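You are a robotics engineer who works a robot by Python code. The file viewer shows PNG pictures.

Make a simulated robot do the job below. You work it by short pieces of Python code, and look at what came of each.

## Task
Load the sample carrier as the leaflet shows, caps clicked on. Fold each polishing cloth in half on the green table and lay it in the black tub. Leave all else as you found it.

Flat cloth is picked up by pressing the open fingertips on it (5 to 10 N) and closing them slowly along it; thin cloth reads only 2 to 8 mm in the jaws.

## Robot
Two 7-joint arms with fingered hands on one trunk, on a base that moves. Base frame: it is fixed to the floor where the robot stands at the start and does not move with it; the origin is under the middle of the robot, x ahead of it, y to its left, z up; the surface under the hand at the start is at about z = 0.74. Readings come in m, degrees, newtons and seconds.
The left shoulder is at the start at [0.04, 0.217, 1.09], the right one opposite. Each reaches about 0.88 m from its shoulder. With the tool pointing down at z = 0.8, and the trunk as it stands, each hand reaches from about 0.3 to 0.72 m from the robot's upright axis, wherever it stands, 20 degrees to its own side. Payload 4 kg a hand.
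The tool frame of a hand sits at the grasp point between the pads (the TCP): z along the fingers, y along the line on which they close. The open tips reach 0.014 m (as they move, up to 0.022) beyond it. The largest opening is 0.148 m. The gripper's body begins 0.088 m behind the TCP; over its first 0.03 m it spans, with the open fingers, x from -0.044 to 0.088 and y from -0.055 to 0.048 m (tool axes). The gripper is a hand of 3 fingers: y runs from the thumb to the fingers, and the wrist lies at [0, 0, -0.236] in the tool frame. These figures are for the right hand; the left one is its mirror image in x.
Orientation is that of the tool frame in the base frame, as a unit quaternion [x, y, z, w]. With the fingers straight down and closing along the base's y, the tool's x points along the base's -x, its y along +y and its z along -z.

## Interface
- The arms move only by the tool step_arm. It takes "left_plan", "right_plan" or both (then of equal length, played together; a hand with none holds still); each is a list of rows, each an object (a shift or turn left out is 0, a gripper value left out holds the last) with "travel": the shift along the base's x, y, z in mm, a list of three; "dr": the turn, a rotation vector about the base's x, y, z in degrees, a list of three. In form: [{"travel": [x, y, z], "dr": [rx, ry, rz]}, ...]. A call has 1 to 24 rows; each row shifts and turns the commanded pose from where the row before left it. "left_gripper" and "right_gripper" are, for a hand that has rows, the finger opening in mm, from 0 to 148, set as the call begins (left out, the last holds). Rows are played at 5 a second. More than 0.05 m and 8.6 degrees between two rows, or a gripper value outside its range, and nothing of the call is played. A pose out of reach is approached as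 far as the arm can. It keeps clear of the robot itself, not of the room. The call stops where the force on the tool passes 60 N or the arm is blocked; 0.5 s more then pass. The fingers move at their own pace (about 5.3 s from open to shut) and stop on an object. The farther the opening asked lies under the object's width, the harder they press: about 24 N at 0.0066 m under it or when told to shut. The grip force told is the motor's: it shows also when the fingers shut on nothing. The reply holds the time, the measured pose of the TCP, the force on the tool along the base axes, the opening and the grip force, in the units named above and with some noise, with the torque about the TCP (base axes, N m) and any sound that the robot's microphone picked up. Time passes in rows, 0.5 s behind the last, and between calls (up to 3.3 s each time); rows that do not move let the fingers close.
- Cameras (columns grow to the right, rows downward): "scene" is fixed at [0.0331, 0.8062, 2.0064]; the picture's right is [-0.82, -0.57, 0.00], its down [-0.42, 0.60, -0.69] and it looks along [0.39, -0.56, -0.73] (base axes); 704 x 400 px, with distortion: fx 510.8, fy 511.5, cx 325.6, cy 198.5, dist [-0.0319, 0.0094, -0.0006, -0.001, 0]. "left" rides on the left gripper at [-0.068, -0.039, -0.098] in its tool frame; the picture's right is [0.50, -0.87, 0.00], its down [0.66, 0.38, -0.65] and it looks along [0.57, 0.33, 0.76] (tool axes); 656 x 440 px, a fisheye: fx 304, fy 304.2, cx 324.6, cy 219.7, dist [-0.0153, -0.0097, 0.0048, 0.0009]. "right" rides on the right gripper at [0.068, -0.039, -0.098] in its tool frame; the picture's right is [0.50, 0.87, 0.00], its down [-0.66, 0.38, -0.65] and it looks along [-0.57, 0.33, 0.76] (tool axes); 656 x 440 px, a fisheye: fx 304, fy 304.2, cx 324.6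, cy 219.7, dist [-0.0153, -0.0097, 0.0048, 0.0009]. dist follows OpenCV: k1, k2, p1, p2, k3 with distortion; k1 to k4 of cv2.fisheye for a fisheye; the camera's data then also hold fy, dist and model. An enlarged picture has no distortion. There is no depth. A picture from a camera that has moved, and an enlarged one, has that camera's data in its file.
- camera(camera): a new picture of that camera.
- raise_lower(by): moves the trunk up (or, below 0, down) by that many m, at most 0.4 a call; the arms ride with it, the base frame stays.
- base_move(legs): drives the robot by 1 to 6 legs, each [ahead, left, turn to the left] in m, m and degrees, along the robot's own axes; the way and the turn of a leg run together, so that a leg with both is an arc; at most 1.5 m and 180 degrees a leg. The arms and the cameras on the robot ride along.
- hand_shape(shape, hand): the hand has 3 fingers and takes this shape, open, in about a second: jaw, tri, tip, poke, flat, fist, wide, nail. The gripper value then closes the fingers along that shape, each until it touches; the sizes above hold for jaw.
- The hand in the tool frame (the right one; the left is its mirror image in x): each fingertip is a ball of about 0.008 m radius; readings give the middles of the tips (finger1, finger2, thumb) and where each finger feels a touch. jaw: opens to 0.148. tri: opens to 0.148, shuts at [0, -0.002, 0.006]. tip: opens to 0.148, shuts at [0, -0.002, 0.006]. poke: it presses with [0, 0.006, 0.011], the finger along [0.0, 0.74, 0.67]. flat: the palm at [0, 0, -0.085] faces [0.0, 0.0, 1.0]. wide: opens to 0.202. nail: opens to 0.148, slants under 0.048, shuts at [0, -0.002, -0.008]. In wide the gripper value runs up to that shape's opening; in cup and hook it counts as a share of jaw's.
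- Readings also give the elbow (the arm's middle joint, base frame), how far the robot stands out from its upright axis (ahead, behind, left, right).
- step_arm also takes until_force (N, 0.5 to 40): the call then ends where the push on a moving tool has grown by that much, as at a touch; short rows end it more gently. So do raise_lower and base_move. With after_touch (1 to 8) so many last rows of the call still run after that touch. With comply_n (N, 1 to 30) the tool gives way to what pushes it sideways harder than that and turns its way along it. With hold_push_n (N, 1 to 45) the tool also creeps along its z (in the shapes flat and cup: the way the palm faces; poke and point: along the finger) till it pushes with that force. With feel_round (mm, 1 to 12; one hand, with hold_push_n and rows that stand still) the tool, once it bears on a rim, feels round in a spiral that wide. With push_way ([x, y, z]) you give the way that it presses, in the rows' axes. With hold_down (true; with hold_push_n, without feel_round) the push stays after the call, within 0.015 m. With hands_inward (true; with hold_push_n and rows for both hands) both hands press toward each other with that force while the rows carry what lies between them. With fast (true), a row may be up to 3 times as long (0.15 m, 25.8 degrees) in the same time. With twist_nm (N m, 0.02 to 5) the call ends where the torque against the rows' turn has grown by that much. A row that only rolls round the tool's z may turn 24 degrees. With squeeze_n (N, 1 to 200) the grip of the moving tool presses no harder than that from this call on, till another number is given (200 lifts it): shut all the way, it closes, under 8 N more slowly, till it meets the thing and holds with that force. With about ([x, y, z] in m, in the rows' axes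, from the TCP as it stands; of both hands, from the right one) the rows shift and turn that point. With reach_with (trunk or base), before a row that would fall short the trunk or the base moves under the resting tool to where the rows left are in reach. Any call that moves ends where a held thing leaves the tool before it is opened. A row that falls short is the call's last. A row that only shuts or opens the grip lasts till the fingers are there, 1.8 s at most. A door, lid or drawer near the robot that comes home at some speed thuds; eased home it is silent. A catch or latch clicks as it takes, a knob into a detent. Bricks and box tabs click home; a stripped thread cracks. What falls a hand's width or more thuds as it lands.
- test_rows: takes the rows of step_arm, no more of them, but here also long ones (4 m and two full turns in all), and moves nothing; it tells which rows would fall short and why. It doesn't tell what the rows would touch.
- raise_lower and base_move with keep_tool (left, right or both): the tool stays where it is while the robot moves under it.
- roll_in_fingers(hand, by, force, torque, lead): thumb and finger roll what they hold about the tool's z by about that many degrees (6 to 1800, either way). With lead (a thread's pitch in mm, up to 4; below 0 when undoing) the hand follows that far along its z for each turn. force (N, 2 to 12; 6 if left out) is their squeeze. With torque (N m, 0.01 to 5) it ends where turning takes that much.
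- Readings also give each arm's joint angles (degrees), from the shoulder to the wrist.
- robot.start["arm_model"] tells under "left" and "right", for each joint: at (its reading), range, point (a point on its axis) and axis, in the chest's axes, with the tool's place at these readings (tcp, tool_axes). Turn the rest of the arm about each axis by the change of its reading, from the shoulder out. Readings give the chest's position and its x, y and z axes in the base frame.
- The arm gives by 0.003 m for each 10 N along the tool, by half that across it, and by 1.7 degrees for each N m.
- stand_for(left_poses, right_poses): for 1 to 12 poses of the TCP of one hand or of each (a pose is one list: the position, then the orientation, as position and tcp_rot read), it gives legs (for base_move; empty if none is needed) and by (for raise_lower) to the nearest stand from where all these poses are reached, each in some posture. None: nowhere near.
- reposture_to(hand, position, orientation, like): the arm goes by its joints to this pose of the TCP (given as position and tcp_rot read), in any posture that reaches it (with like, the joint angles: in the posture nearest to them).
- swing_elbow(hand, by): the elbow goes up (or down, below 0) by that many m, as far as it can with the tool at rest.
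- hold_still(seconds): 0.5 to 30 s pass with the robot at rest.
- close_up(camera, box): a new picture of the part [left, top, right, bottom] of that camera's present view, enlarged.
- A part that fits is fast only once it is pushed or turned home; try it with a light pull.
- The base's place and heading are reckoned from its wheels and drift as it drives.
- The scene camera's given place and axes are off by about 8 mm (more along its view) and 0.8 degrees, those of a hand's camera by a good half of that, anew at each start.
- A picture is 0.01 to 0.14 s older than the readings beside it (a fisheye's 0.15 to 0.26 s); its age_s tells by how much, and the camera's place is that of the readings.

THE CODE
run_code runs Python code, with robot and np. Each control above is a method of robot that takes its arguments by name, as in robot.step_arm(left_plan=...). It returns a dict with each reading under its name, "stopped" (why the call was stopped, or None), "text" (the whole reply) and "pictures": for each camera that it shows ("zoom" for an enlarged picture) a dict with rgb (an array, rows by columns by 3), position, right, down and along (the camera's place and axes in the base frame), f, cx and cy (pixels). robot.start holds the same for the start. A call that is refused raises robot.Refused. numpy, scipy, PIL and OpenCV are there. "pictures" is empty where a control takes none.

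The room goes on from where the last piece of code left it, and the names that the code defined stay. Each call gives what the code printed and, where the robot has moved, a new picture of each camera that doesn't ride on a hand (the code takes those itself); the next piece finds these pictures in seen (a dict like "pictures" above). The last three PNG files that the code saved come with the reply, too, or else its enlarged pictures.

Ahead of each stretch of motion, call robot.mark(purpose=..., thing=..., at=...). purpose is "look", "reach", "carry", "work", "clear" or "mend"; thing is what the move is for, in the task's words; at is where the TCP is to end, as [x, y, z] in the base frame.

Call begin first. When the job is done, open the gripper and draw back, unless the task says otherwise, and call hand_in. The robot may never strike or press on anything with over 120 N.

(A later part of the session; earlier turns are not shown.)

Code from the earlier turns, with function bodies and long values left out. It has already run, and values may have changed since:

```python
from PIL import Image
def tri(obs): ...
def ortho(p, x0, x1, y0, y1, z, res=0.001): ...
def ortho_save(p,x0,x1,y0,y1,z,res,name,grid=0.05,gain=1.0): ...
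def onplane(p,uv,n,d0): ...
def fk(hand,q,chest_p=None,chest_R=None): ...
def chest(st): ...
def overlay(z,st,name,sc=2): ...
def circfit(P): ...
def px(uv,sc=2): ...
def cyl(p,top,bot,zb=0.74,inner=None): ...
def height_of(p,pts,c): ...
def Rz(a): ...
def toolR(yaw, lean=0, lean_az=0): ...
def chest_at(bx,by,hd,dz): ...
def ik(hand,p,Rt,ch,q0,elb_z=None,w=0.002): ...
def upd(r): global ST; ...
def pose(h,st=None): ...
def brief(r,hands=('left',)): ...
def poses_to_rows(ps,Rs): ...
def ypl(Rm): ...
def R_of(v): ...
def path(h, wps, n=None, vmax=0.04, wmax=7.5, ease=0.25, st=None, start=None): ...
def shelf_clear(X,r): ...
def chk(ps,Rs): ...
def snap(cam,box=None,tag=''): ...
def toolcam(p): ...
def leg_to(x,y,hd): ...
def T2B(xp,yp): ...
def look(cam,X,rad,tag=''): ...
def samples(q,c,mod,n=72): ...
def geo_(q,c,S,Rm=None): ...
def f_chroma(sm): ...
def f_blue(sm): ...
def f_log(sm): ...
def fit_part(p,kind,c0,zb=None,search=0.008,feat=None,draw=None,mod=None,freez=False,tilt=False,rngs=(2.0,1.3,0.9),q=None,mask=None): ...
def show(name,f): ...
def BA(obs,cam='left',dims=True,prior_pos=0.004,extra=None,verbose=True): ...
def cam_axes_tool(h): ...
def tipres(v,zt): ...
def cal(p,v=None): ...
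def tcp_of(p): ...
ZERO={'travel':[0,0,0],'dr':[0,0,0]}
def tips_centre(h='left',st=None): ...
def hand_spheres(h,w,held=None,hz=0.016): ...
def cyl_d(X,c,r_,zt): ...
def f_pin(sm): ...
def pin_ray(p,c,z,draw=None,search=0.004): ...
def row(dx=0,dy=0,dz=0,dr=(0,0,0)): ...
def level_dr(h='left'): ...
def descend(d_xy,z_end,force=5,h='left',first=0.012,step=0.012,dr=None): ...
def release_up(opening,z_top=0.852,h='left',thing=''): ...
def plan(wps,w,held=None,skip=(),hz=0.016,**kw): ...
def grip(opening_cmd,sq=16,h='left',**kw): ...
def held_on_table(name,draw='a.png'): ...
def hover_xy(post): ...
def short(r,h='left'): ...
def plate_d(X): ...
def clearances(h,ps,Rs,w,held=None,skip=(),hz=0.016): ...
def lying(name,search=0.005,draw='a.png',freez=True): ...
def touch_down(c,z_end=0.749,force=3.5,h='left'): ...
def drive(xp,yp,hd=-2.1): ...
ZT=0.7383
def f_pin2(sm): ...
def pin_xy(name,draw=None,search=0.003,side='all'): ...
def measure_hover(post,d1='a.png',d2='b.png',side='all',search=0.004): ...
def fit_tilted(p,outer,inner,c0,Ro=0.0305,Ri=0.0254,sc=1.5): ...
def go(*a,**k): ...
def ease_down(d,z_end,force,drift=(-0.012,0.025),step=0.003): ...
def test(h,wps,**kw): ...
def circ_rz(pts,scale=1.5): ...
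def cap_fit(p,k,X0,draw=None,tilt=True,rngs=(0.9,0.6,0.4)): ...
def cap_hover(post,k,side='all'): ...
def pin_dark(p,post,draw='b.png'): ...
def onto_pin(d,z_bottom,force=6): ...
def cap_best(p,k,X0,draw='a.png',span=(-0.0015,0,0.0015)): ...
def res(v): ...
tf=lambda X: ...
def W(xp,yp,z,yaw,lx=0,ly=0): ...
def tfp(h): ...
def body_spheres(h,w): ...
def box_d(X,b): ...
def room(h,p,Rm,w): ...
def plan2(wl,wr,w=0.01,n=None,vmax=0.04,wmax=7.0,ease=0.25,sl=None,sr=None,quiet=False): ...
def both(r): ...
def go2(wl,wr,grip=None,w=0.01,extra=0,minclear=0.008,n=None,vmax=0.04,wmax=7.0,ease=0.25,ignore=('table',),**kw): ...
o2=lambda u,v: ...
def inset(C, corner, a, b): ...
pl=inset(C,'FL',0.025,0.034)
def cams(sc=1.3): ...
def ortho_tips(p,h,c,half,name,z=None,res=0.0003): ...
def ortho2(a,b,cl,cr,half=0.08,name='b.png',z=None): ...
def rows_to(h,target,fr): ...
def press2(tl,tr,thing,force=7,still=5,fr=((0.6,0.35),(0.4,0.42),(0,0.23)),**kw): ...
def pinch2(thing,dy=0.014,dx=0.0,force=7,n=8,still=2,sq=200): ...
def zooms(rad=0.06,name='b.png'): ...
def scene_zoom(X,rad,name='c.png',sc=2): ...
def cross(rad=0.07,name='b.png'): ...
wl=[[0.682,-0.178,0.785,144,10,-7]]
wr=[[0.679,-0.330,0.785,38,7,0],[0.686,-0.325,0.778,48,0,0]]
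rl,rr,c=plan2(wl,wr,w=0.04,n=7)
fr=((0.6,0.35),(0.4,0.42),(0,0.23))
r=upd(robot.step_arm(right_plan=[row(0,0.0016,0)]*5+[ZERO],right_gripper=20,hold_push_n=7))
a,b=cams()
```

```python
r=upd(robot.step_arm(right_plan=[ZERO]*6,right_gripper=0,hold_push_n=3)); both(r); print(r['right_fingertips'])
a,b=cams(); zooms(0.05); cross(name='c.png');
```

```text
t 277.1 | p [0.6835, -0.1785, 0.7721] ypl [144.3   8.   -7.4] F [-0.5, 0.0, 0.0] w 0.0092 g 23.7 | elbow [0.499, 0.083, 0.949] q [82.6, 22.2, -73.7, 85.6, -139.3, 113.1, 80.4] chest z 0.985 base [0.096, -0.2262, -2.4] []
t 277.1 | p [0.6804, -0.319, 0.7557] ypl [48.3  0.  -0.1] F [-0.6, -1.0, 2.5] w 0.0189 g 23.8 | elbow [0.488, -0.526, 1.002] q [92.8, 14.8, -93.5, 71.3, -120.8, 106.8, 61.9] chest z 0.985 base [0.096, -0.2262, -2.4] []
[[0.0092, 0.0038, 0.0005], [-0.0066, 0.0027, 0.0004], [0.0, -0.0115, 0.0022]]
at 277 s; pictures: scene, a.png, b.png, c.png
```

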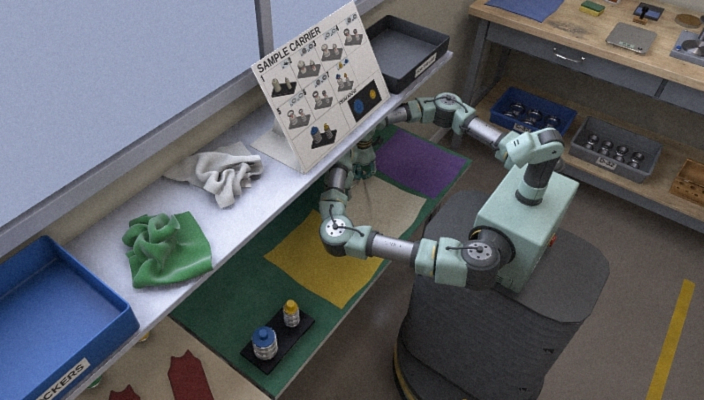

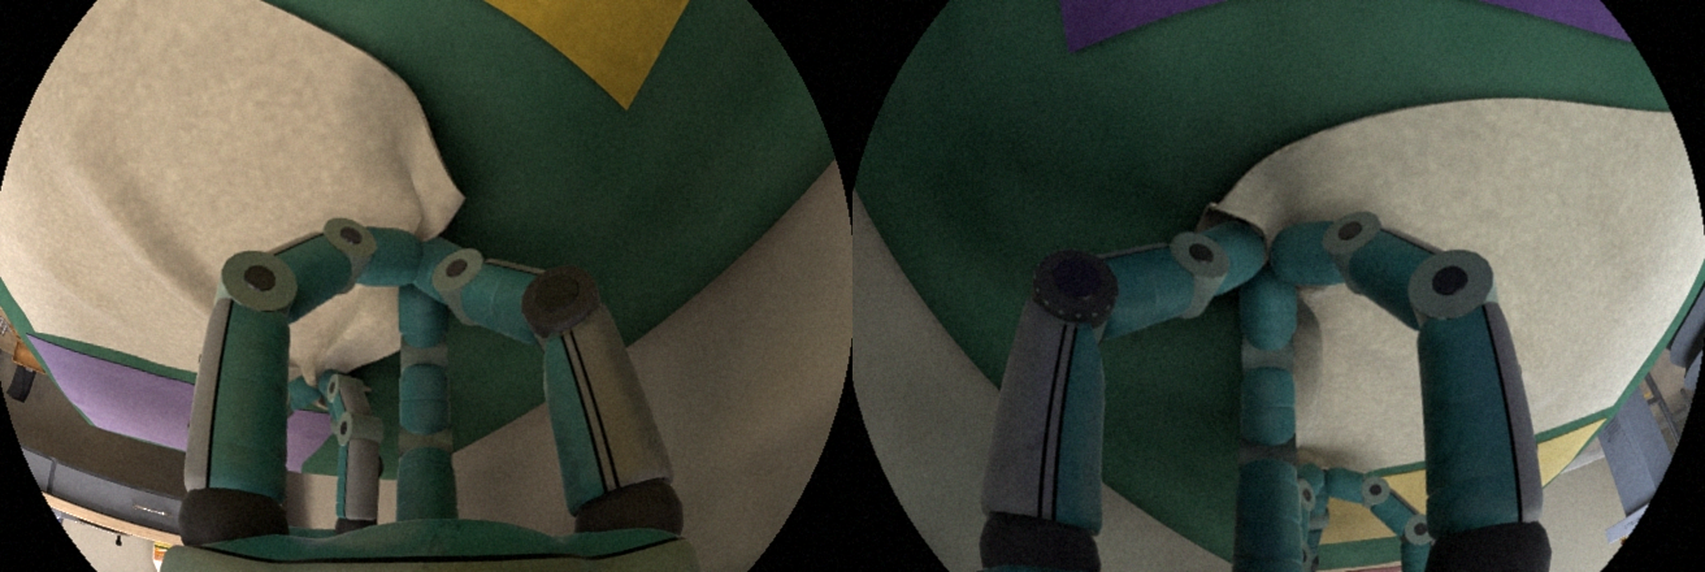

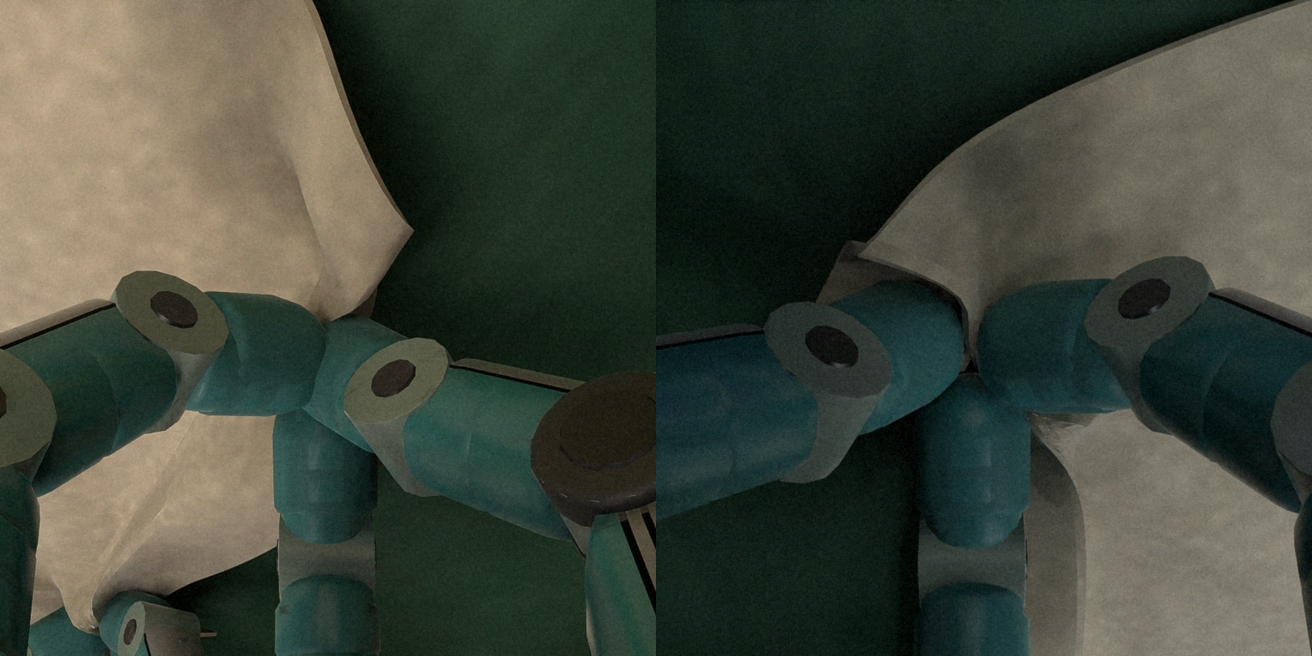

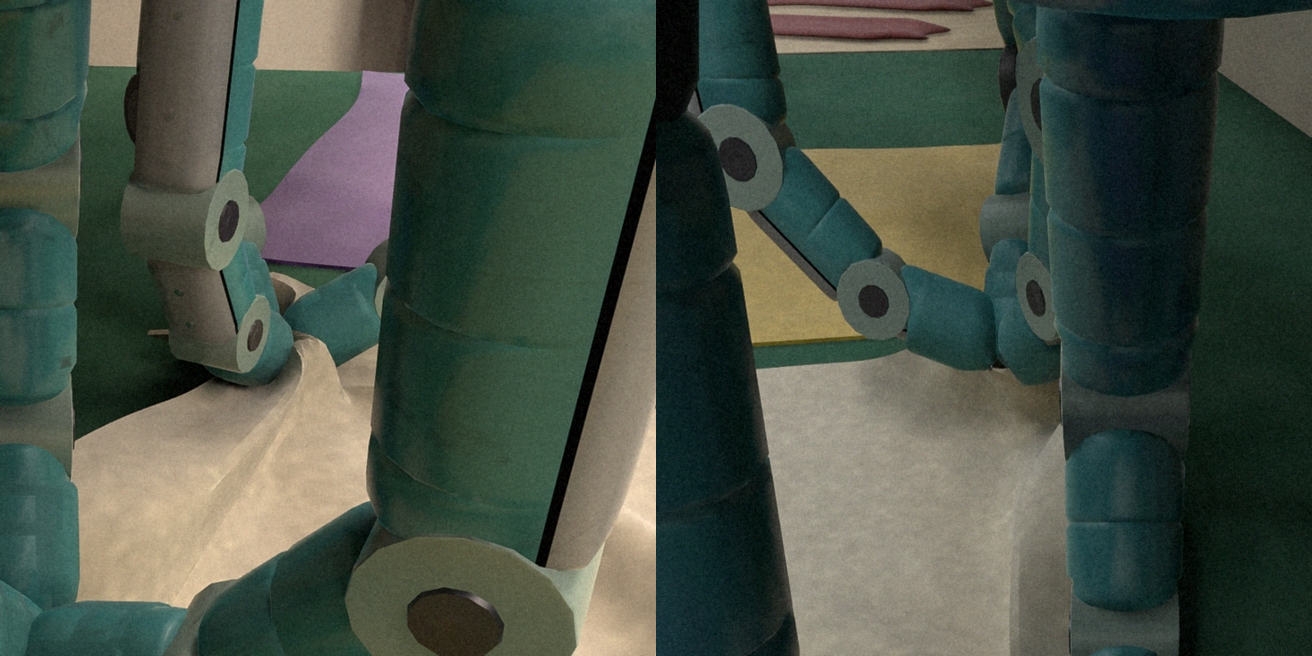

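```python
wl=[[0.675,-0.179,0.785,144,14,-6],[0.655,-0.177,0.812,144,27,-4],[0.625,-0.175,0.842,144,36,-3],[0.585,-0.172,0.858,144,42,-2]]
wr=[[0.671,-0.319,0.777,47,10,1],[0.649,-0.317,0.810,44,25,3],[0.618,-0.315,0.842,41,35,3],[0.578,-0.312,0.858,38,42,2]]
rl,rr,c=plan2(wl,wr,w=0.01,vmax=0.022,wmax=6)
print(robot.test_rows(left_plan=rl,right_plan=rr)['text'][:300])
for ln in (30,40,50):
    wl2=wl+[[0.54,-0.169,0.845,144,ln,-2],[0.50,-0.166,0.80,144,ln,-2]]; wr2=wr+[[0.533,-0.309,0.845,38,ln,2],[0.493,-0.306,0.80,38,ln,2]]
    rl2,rr2,c=plan2(wl2,wr2,w=0.01,vmax=0.03,wmax=7)
    print(ln,robot.test_rows(left_plan=rl2,right_plan=rr2)['text'][:700])
```

```text
12 rows {'l:shelf': (0.016, 4.5), 'l:table': (0.017, 0.0), 'l:leaflet': (0.039, 3.5), 'r:shelf': (0.014, 5.5), 'r:table': (0.002, 0.0), 'r:leaflet': (0.038, 4.5), 'hands': (0.005, 9.0)}
every row is in reach
left fingertips at the last pose, as now bent (base frame): [[0.577, -0.171, 0.851], [0.588, -0.184, 0.858], [0.587, -0.173, 0.856]]
right fingertips at the last pose, as now bent (base frame): [[0.571, -0.313, 0.85], [0.581, -0.305, 0.859], [0.584, -0.32, 0.859]]
15 rows {'l:shelf': (0.016, 4.0), 'l:table': (0.017, 0.0), 'r:shelf': (0.014, 5.0), 'r:table': (0.002, 0.0), 'r:leaflet': (0.038, 4.5), 'hands': (0.004, 9.5)}
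30 every row is in reach
left fingertips at the last pose, as now bent (base frame): [[0.491, -0.165, 0.795], [0.504, -0.179, 0.799], [0.502, -0.167, 0.798]]
right fingertips at the last pose, as now bent (base frame): [[0.484, -0.307, 0.793], [0.496, -0.299, 0.8], [0.499, -0.314, 0.8]]
14 rows {'l:shelf': (0.016, 4.0), 'l:table': (0.017, 0.0), 'l:leaflet': (0.039, 3.0), 'r:shelf': (0.014, 5.0), 'r:table': (0.002, 0.0), 'r:leaflet': (0.038, 4.0), 'hands': (0.004, 9.0)}
40 left hand would fall short: row 12, 13, 14 (row 12: joint 4 at its end (1 is at the shoulder); short by 0.018 m and 0.0 degrees; the last pose is in reach with the trunk moved by -0.15 m; with reach_with the robot looks for a place from which the rows are in reach)
right hand would fall short: row 12, 13, 14 (row 12: joint 4 at its end (1 is at the shoulder); short by 0.012 m and 0.0 degrees; the last pose is in reach with the trunk moved by 0.1 m; with reach_with the robot looks for a place from which the rows are in reach)
left fingertips at the last pose, as now bent (base frame): [[0.492, -0.165, 0.794], [0.504, -0.179, 0.8], [0.502, -0.167, 0.798]]
right fingertips at the last pose, as 
14 rows {'l:shelf': (0.016, 4.0), 'l:table': (0.017, 0.0), 'l:leaflet': (0.039, 3.0), 'l:column': (0.033, 14.0), 'r:shelf': (0.014, 5.0), 'r:table': (0.002, 0.0), 'r:leaflet': (0.038, 4.0), 'r:column': (0.033, 14.0), 'hands': (0.004, 9.5)}
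50 left hand would fall short: row 10, 11, 12, 13, 14 (row 10: joint 4, 5 at its end (1 is at the shoulder); short by 0.006 m and 1.0 degrees; the last pose is in reach with the trunk moved by 0.15 m; with reach_with the robot looks for a place from which the rows are in reach)
right hand would fall short: row 11, 12, 13, 14 (row 11: joint 4, 5 at its end (1 is at the shoulder); short by 0.027 m and 1.0 degrees; the last pose is in reach with the trunk moved by 0.15 m; with reach_with the robot looks for a place from which the rows are in reach)
left fingertips at the last pose, as now bent (base frame): [[0.493, -0.166, 0.792], [0.504, -0.179, 0.801], [0.502, -0.167, 0.798]]
right fingertips a
at 277 s; pictures: scene
```

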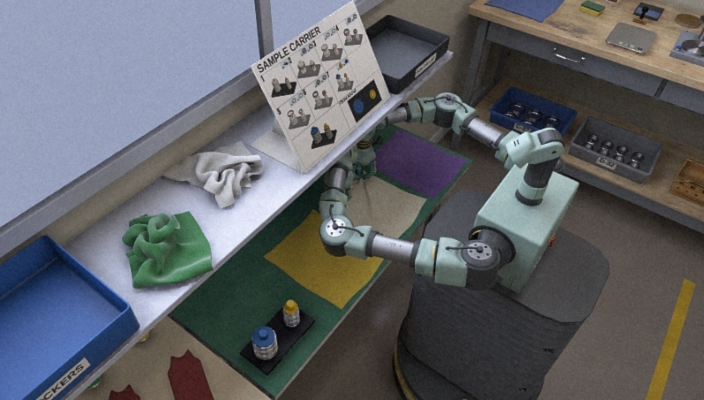

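```python
wl=[[0.675,-0.179,0.785,144,14,-7],[0.655,-0.177,0.812,144,27,-6],[0.625,-0.175,0.842,144,34,-5],[0.590,-0.172,0.858,144,37,-5]]
wr=[[0.671,-0.319,0.777,46,10,2],[0.649,-0.317,0.810,41,25,4],[0.618,-0.316,0.842,36,33,5],[0.583,-0.314,0.858,33,37,5]]
robot.mark(purpose='work',thing='beige polishing cloth',at=[0.50,-0.166,0.80])
try: r=go2(wl,wr,vmax=0.022,wmax=6,extra=2)
except RuntimeError as e: print(e)
a,b=cams(); cross(0.10,name='b.png'); ps=scene_zoom([0.55,-0.25,0.78],0.2);
```

```text
11 rows {'l:shelf': (0.017, 4.5), 'l:table': (0.017, 0.0), 'r:shelf': (0.014, 5.5), 'r:table': (0.002, 0.0), 'r:leaflet': (0.038, 4.5), 'hands': (0.011, 7.0)}
t 280.5 | p [0.5897, -0.1721, 0.8578] ypl [143.7  36.9  -5. ] F [0.2, -0.2, 0.6] w 0.0089 g 24.3 | elbow [0.481, 0.124, 1.047] q [100.4, 29.2, -88.7, 130.7, -153.6, 113.5, 119.5] chest z 0.9855 base [0.096, -0.2262, -2.4] []
t 280.5 | p [0.5823, -0.3137, 0.8568] ypl [32.9 36.8  5. ] F [-0.3, 1.4, -2.9] w 0.0126 g 23.9 | elbow [0.454, -0.6119, 1.039] q [98.9, 29.0, -87.1, 130.7, -153.3, 111.7, 119.8] chest z 0.9855 base [0.096, -0.2262, -2.4] []
at 284 s; pictures: scene, a.png, b.png, c.png
```

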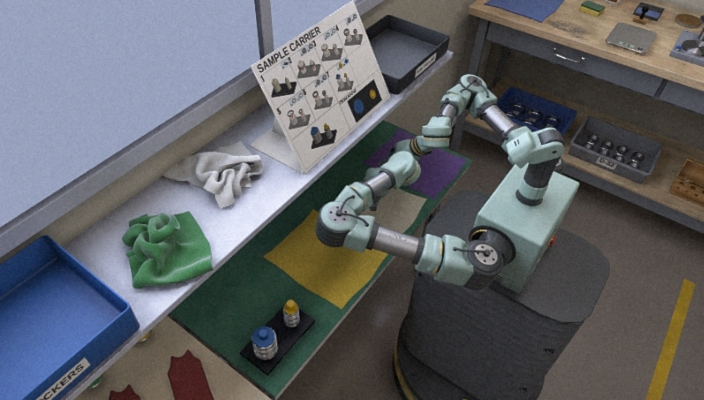

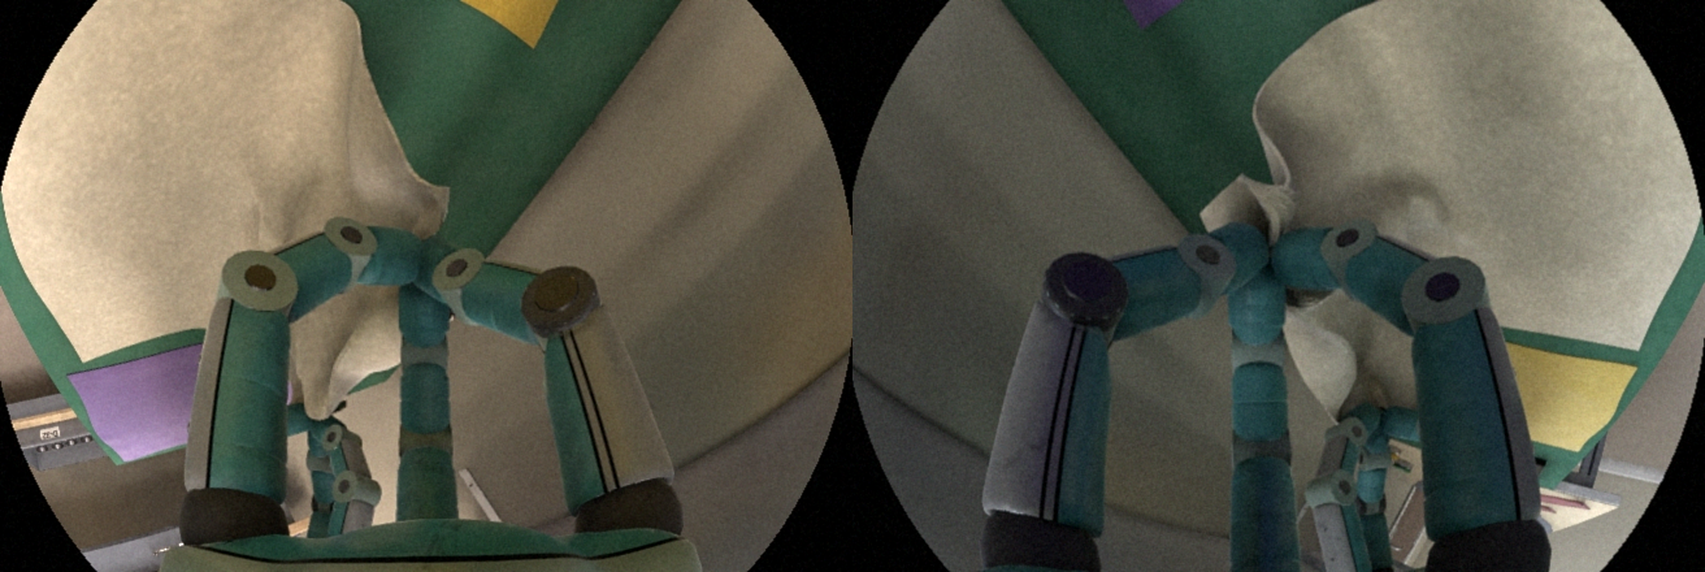

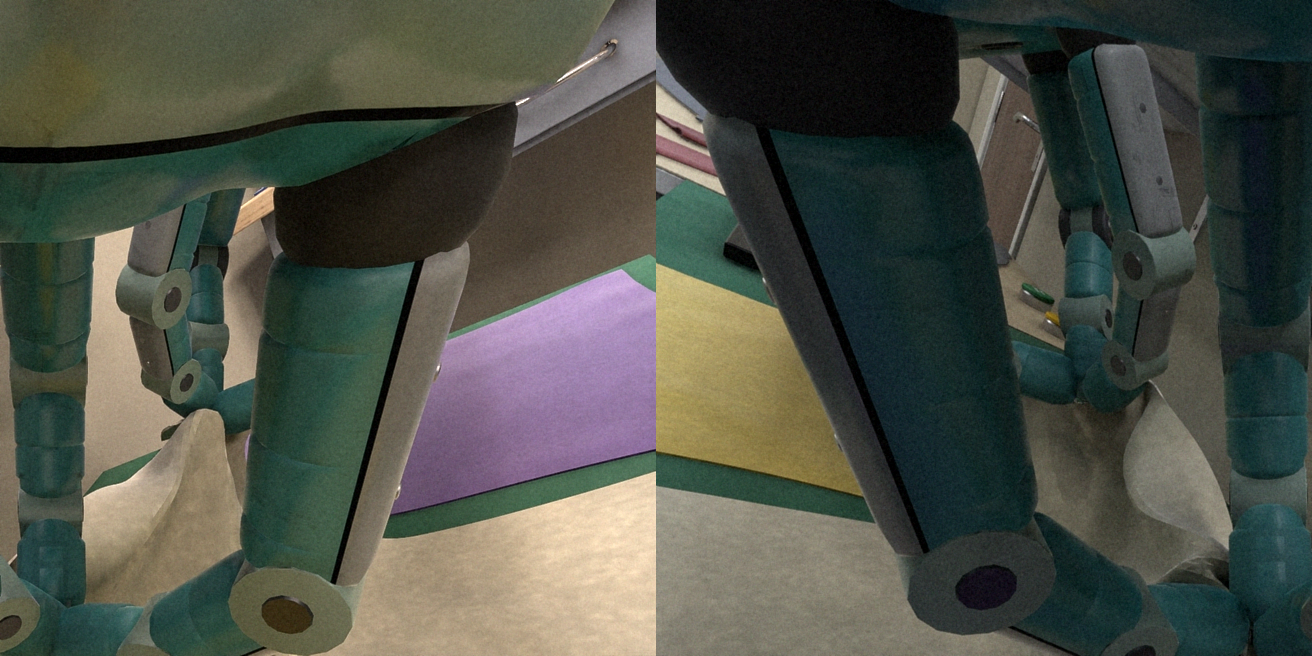

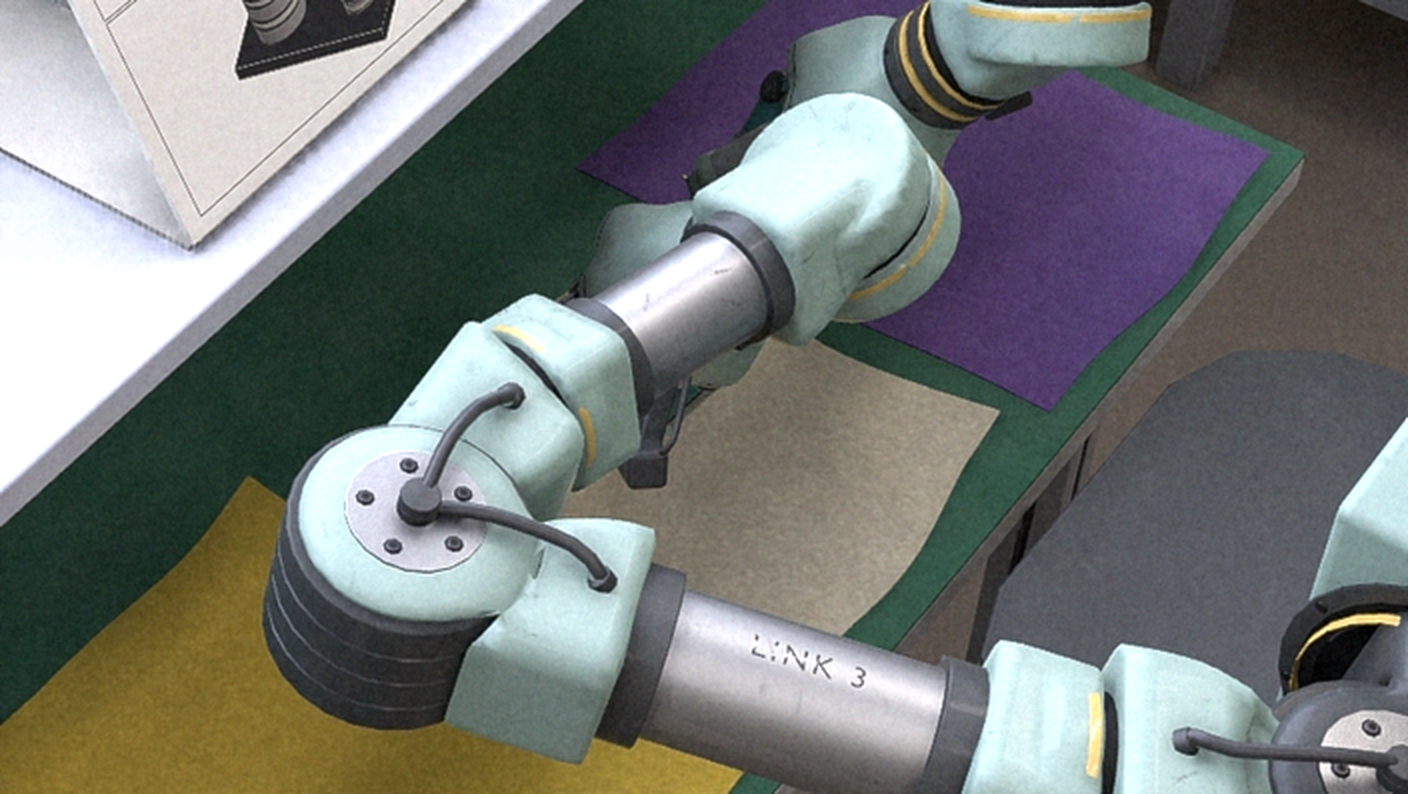

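```python
def ortho3(x0,x1,y0,y1,name='b.png',res=0.0006,z=None):
    z=ZT+0.002 if z is None else z
    pa=snap('left'); pb=snap('right'); pc=look('scene',[(x0+x1)/2,(y0+y1)/2,z],0.55*max(x1-x0,y1-y0))
    ims=[ortho_save(cal(p_),x0,x1,y0,y1,z,res,name,grid=0.05,gain=1.35) for p_ in (pa,pb,pc)]
    Image.fromarray(np.concatenate(ims,1)).save(name); return pa,pb,pc
ortho3(0.39,0.69,-0.41,-0.07);
```

```text
at 289 s; pictures: b.png
```

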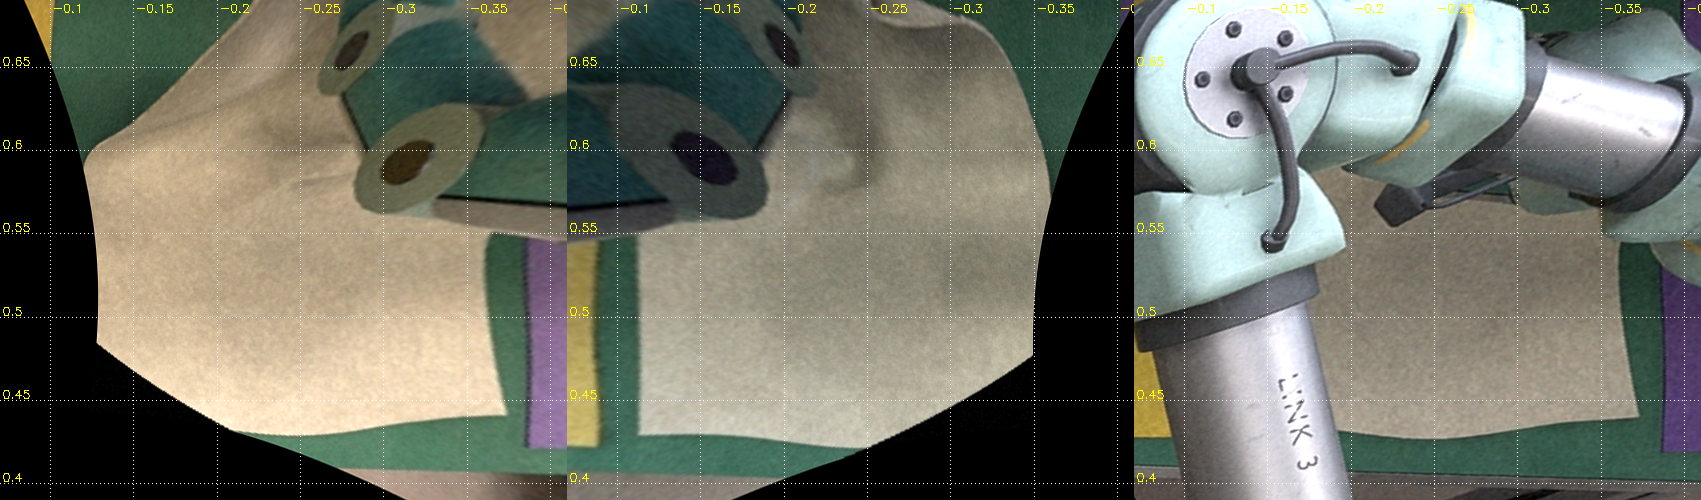

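```python
wl=[[0.548,-0.171,0.850,144,34,-5],[0.513,-0.170,0.822,144,31,-5],[0.495,-0.170,0.788,144,29,-5]]
wr=[[0.548,-0.315,0.850,32,35,5],[0.522,-0.316,0.822,31,32,5],[0.507,-0.316,0.788,30,30,5]]
try: r=go2(wl,wr,vmax=0.02,wmax=6,extra=2)
except RuntimeError as e: print(e)
a,b=cams(); ortho3(0.39,0.69,-0.41,-0.07); ps=scene_zoom([0.52,-0.25,0.76],0.18);
```

```text
9 rows {'l:table': (0.029, 9.0), 'r:table': (0.029, 9.0), 'hands': (0.014, 0.5)}
t 294.9 | p [0.4957, -0.1702, 0.7885] ypl [144.1  29.1  -4.7] F [0.4, 0.2, 1.2] w 0.0089 g 24.3 | elbow [0.494, 0.102, 1.009] q [93.9, 25.6, -91.7, 144.3, -157.2, 121.3, 132.1] chest z 0.9855 base [0.096, -0.2262, -2.4] []
t 294.9 | p [0.5071, -0.3158, 0.7877] ypl [29.8 30.5  5. ] F [-0.3, 0.8, -1.8] w 0.0118 g 23.6 | elbow [0.462, -0.603, 0.997] q [91.8, 27.6, -90.5, 142.3, -158.8, 117.9, 131.5] chest z 0.9855 base [0.096, -0.2262, -2.4] []
at 299 s; pictures: scene, a.png, b.png, c.png
```

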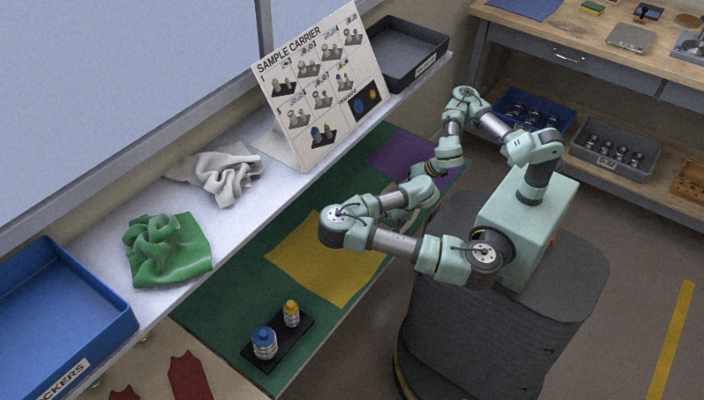

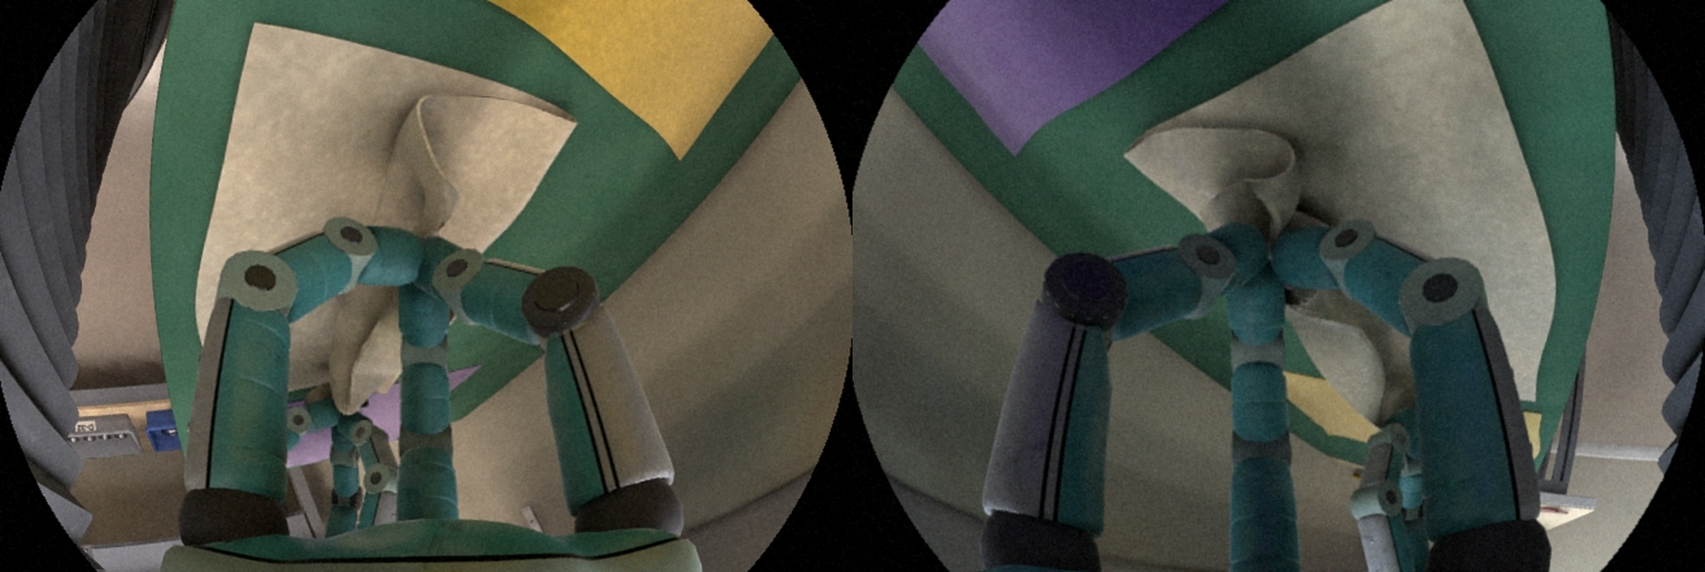

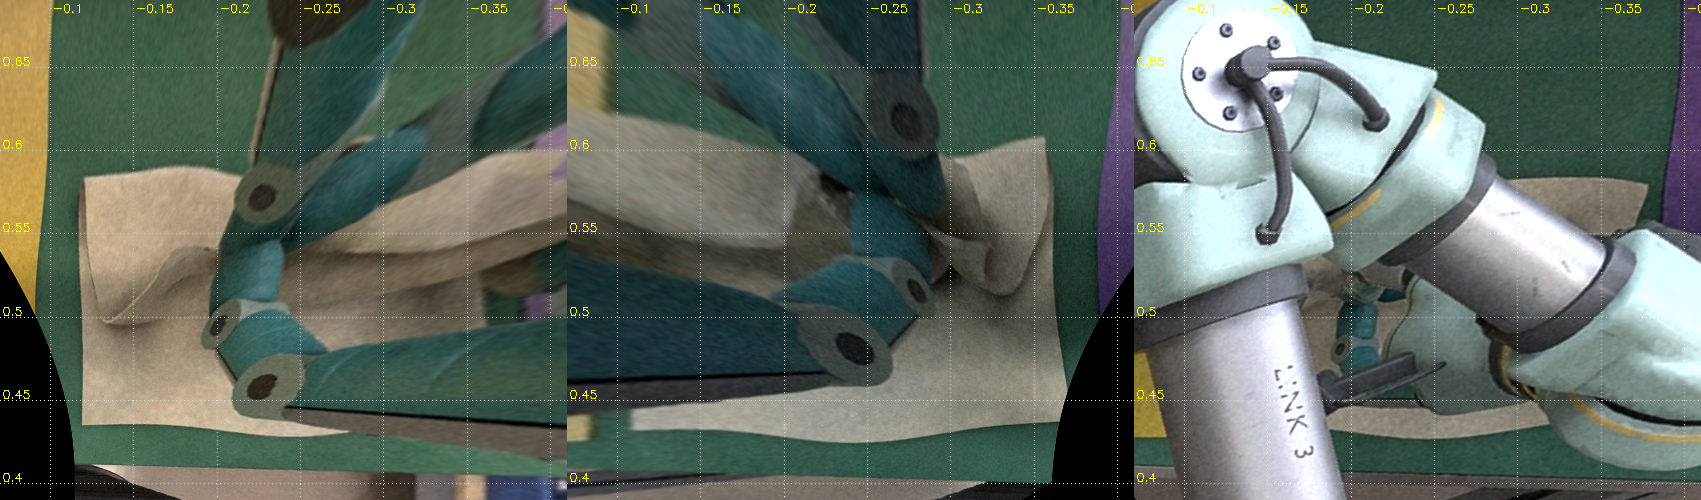

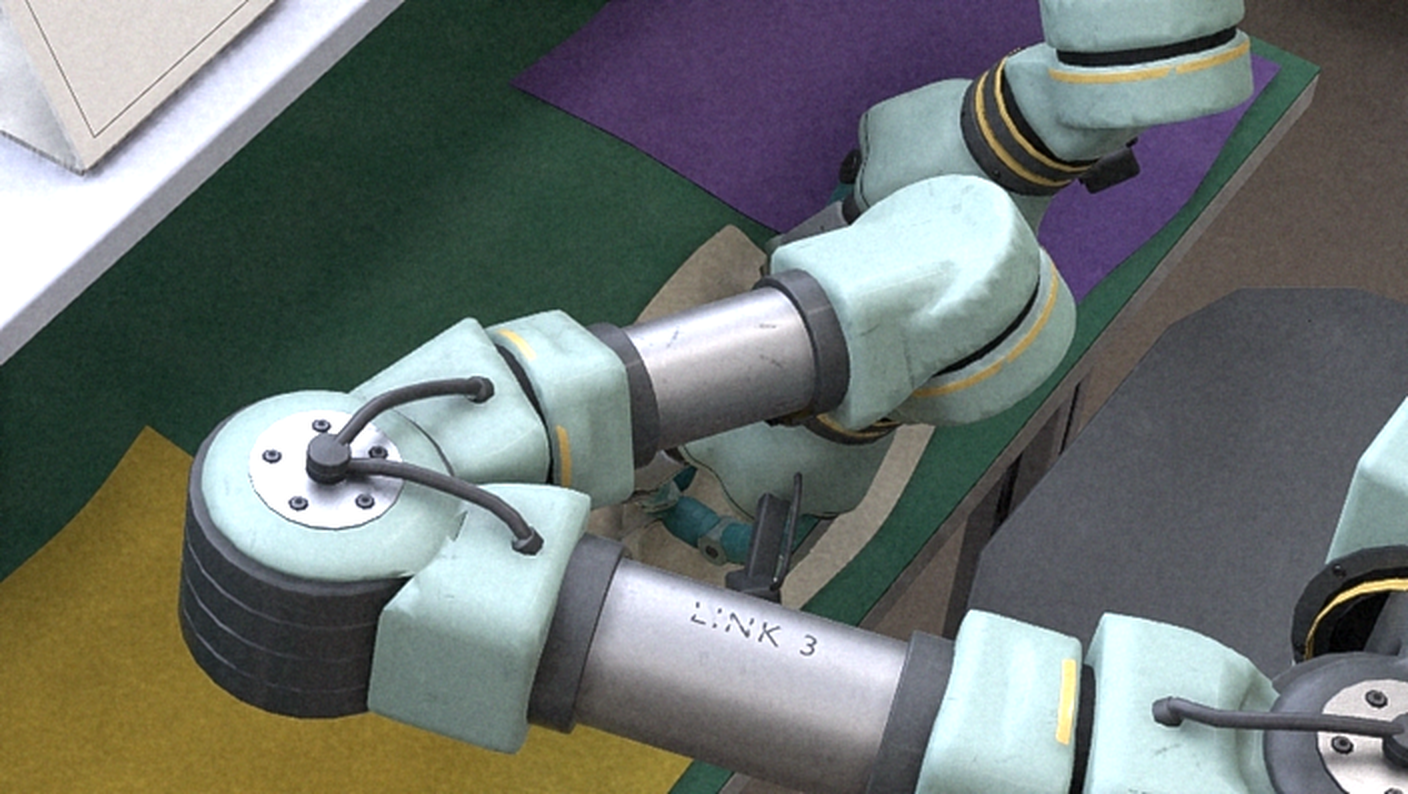

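```python
za=look('left',[0.52,-0.14,0.755],0.075); zb=look('right',[0.53,-0.345,0.755],0.075)
Image.fromarray(np.clip(np.concatenate([za['rgb'],zb['rgb']],1)[::-1,::-1]*1.35,0,255).astype(np.uint8)).save('a.png')
cross(0.09,name='b.png');
for x_,ln in [(0.465,20),(0.465,17),(0.458,17)]:
    rl,rr,c=plan2([[x_+0.012,-0.167,0.777,144,ln+4,-5],[x_,-0.165,0.763,144,ln,-5]],[[x_+0.023,-0.319,0.777,30,ln+5,5],[x_+0.011,-0.321,0.763,30,ln+1,5]],vmax=0.012)
    print(robot.test_rows(left_plan=rl,right_plan=rr)['text'][:200])
```

```text
5 rows {'l:table': (0.006, 5.0), 'r:table': (0.005, 5.0), 'hands': (0.022, 0.0)}
every row is in reach
left fingertips at the last pose, as now bent (base frame): [[0.455, -0.164, 0.759], [0.468, -0.176, 0.762], [0.466, -0.166, 0.759]]
right fingertips at the last pose, as now ben
5 rows {'l:table': (0.006, 5.0), 'r:table': (0.006, 5.0), 'hands': (0.022, 0.0)}
every row is in reach
left fingertips at the last pose, as now bent (base frame): [[0.455, -0.164, 0.76], [0.468, -0.176, 0.762], [0.466, -0.166, 0.759]]
right fingertips at the last pose, as now bent
6 rows {'l:table': (0.006, 6.0), 'r:table': (0.006, 6.0), 'hands': (0.022, 0.0)}
every row is in reach
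left fingertips at the last pose, as now bent (base frame): [[0.448, -0.164, 0.759], [0.461, -0.176, 0.762], [0.459, -0.166, 0.759]]
right fingertips at the last pose, as now ben
at 307 s; pictures: scene, a.png, b.png
```

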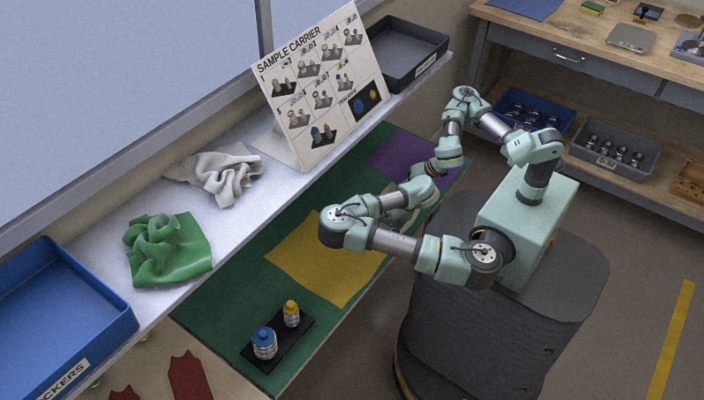

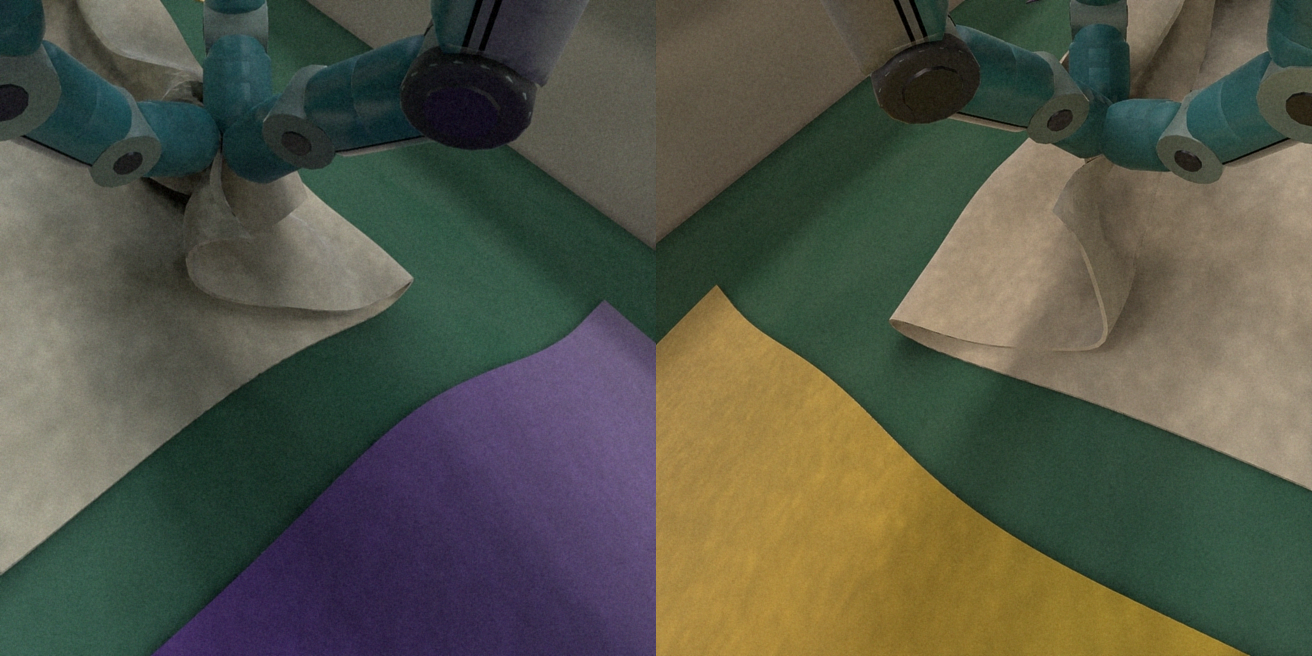

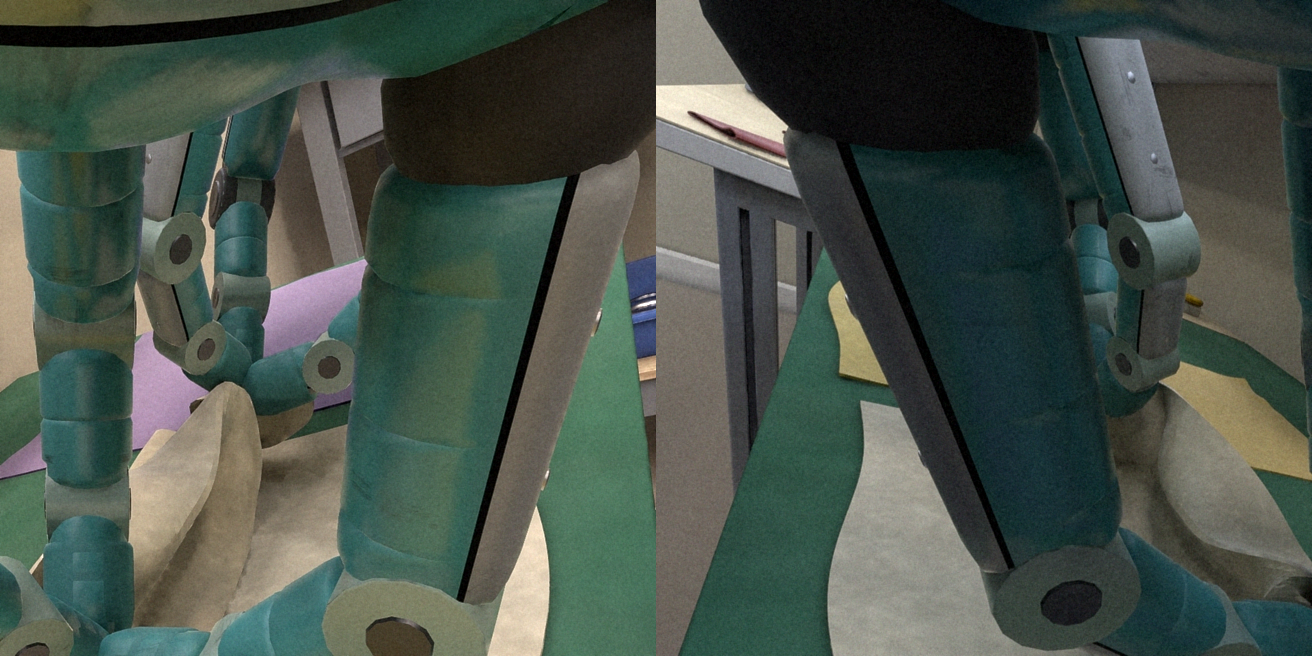

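```python
robot.mark(purpose='work',thing='beige polishing cloth',at=[0.464,-0.165,0.765])
try: r=go2([[0.477,-0.167,0.779,144,24,-5],[0.464,-0.165,0.766,144,20,-5]],[[0.488,-0.319,0.779,30,25,5],[0.474,-0.321,0.766,30,21,5]],vmax=0.012,extra=1)
except RuntimeError as e: print(e)
a,b=cams(); ortho3(0.39,0.69,-0.41,-0.07); 
za=look('left',[0.49,-0.14,0.75],0.075); zb=look('right',[0.50,-0.345,0.75],0.075)
Image.fromarray(np.clip(np.concatenate([za['rgb'],zb['rgb']],1)[::-1,::-1]*1.35,0,255).astype(np.uint8)).save('c.png')
```

```text
5 rows {'l:table': (0.009, 5.0), 'r:table': (0.008, 5.0), 'hands': (0.022, 0.0)}
t 309.4 | p [0.4652, -0.1656, 0.7659] ypl [144.   20.   -5.1] F [0.1, -0.4, 0.6] w 0.0078 g 24.0 | elbow [0.492, 0.111, 0.981] q [89.0, 27.1, -88.3, 144.4, -150.4, 119.6, 131.4] chest z 0.9855 base [0.096, -0.2262, -2.4] []
t 309.4 | p [0.4741, -0.3214, 0.7667] ypl [30.  20.7  5.1] F [0.0, 1.0, -1.1] w 0.0118 g 23.7 | elbow [0.458, -0.611, 0.975] q [87.8, 29.0, -87.1, 142.3, -150.5, 117.1, 130.3] chest z 0.9855 base [0.096, -0.2262, -2.4] []
at 309 s; pictures: scene, a.png, b.png, c.png
```

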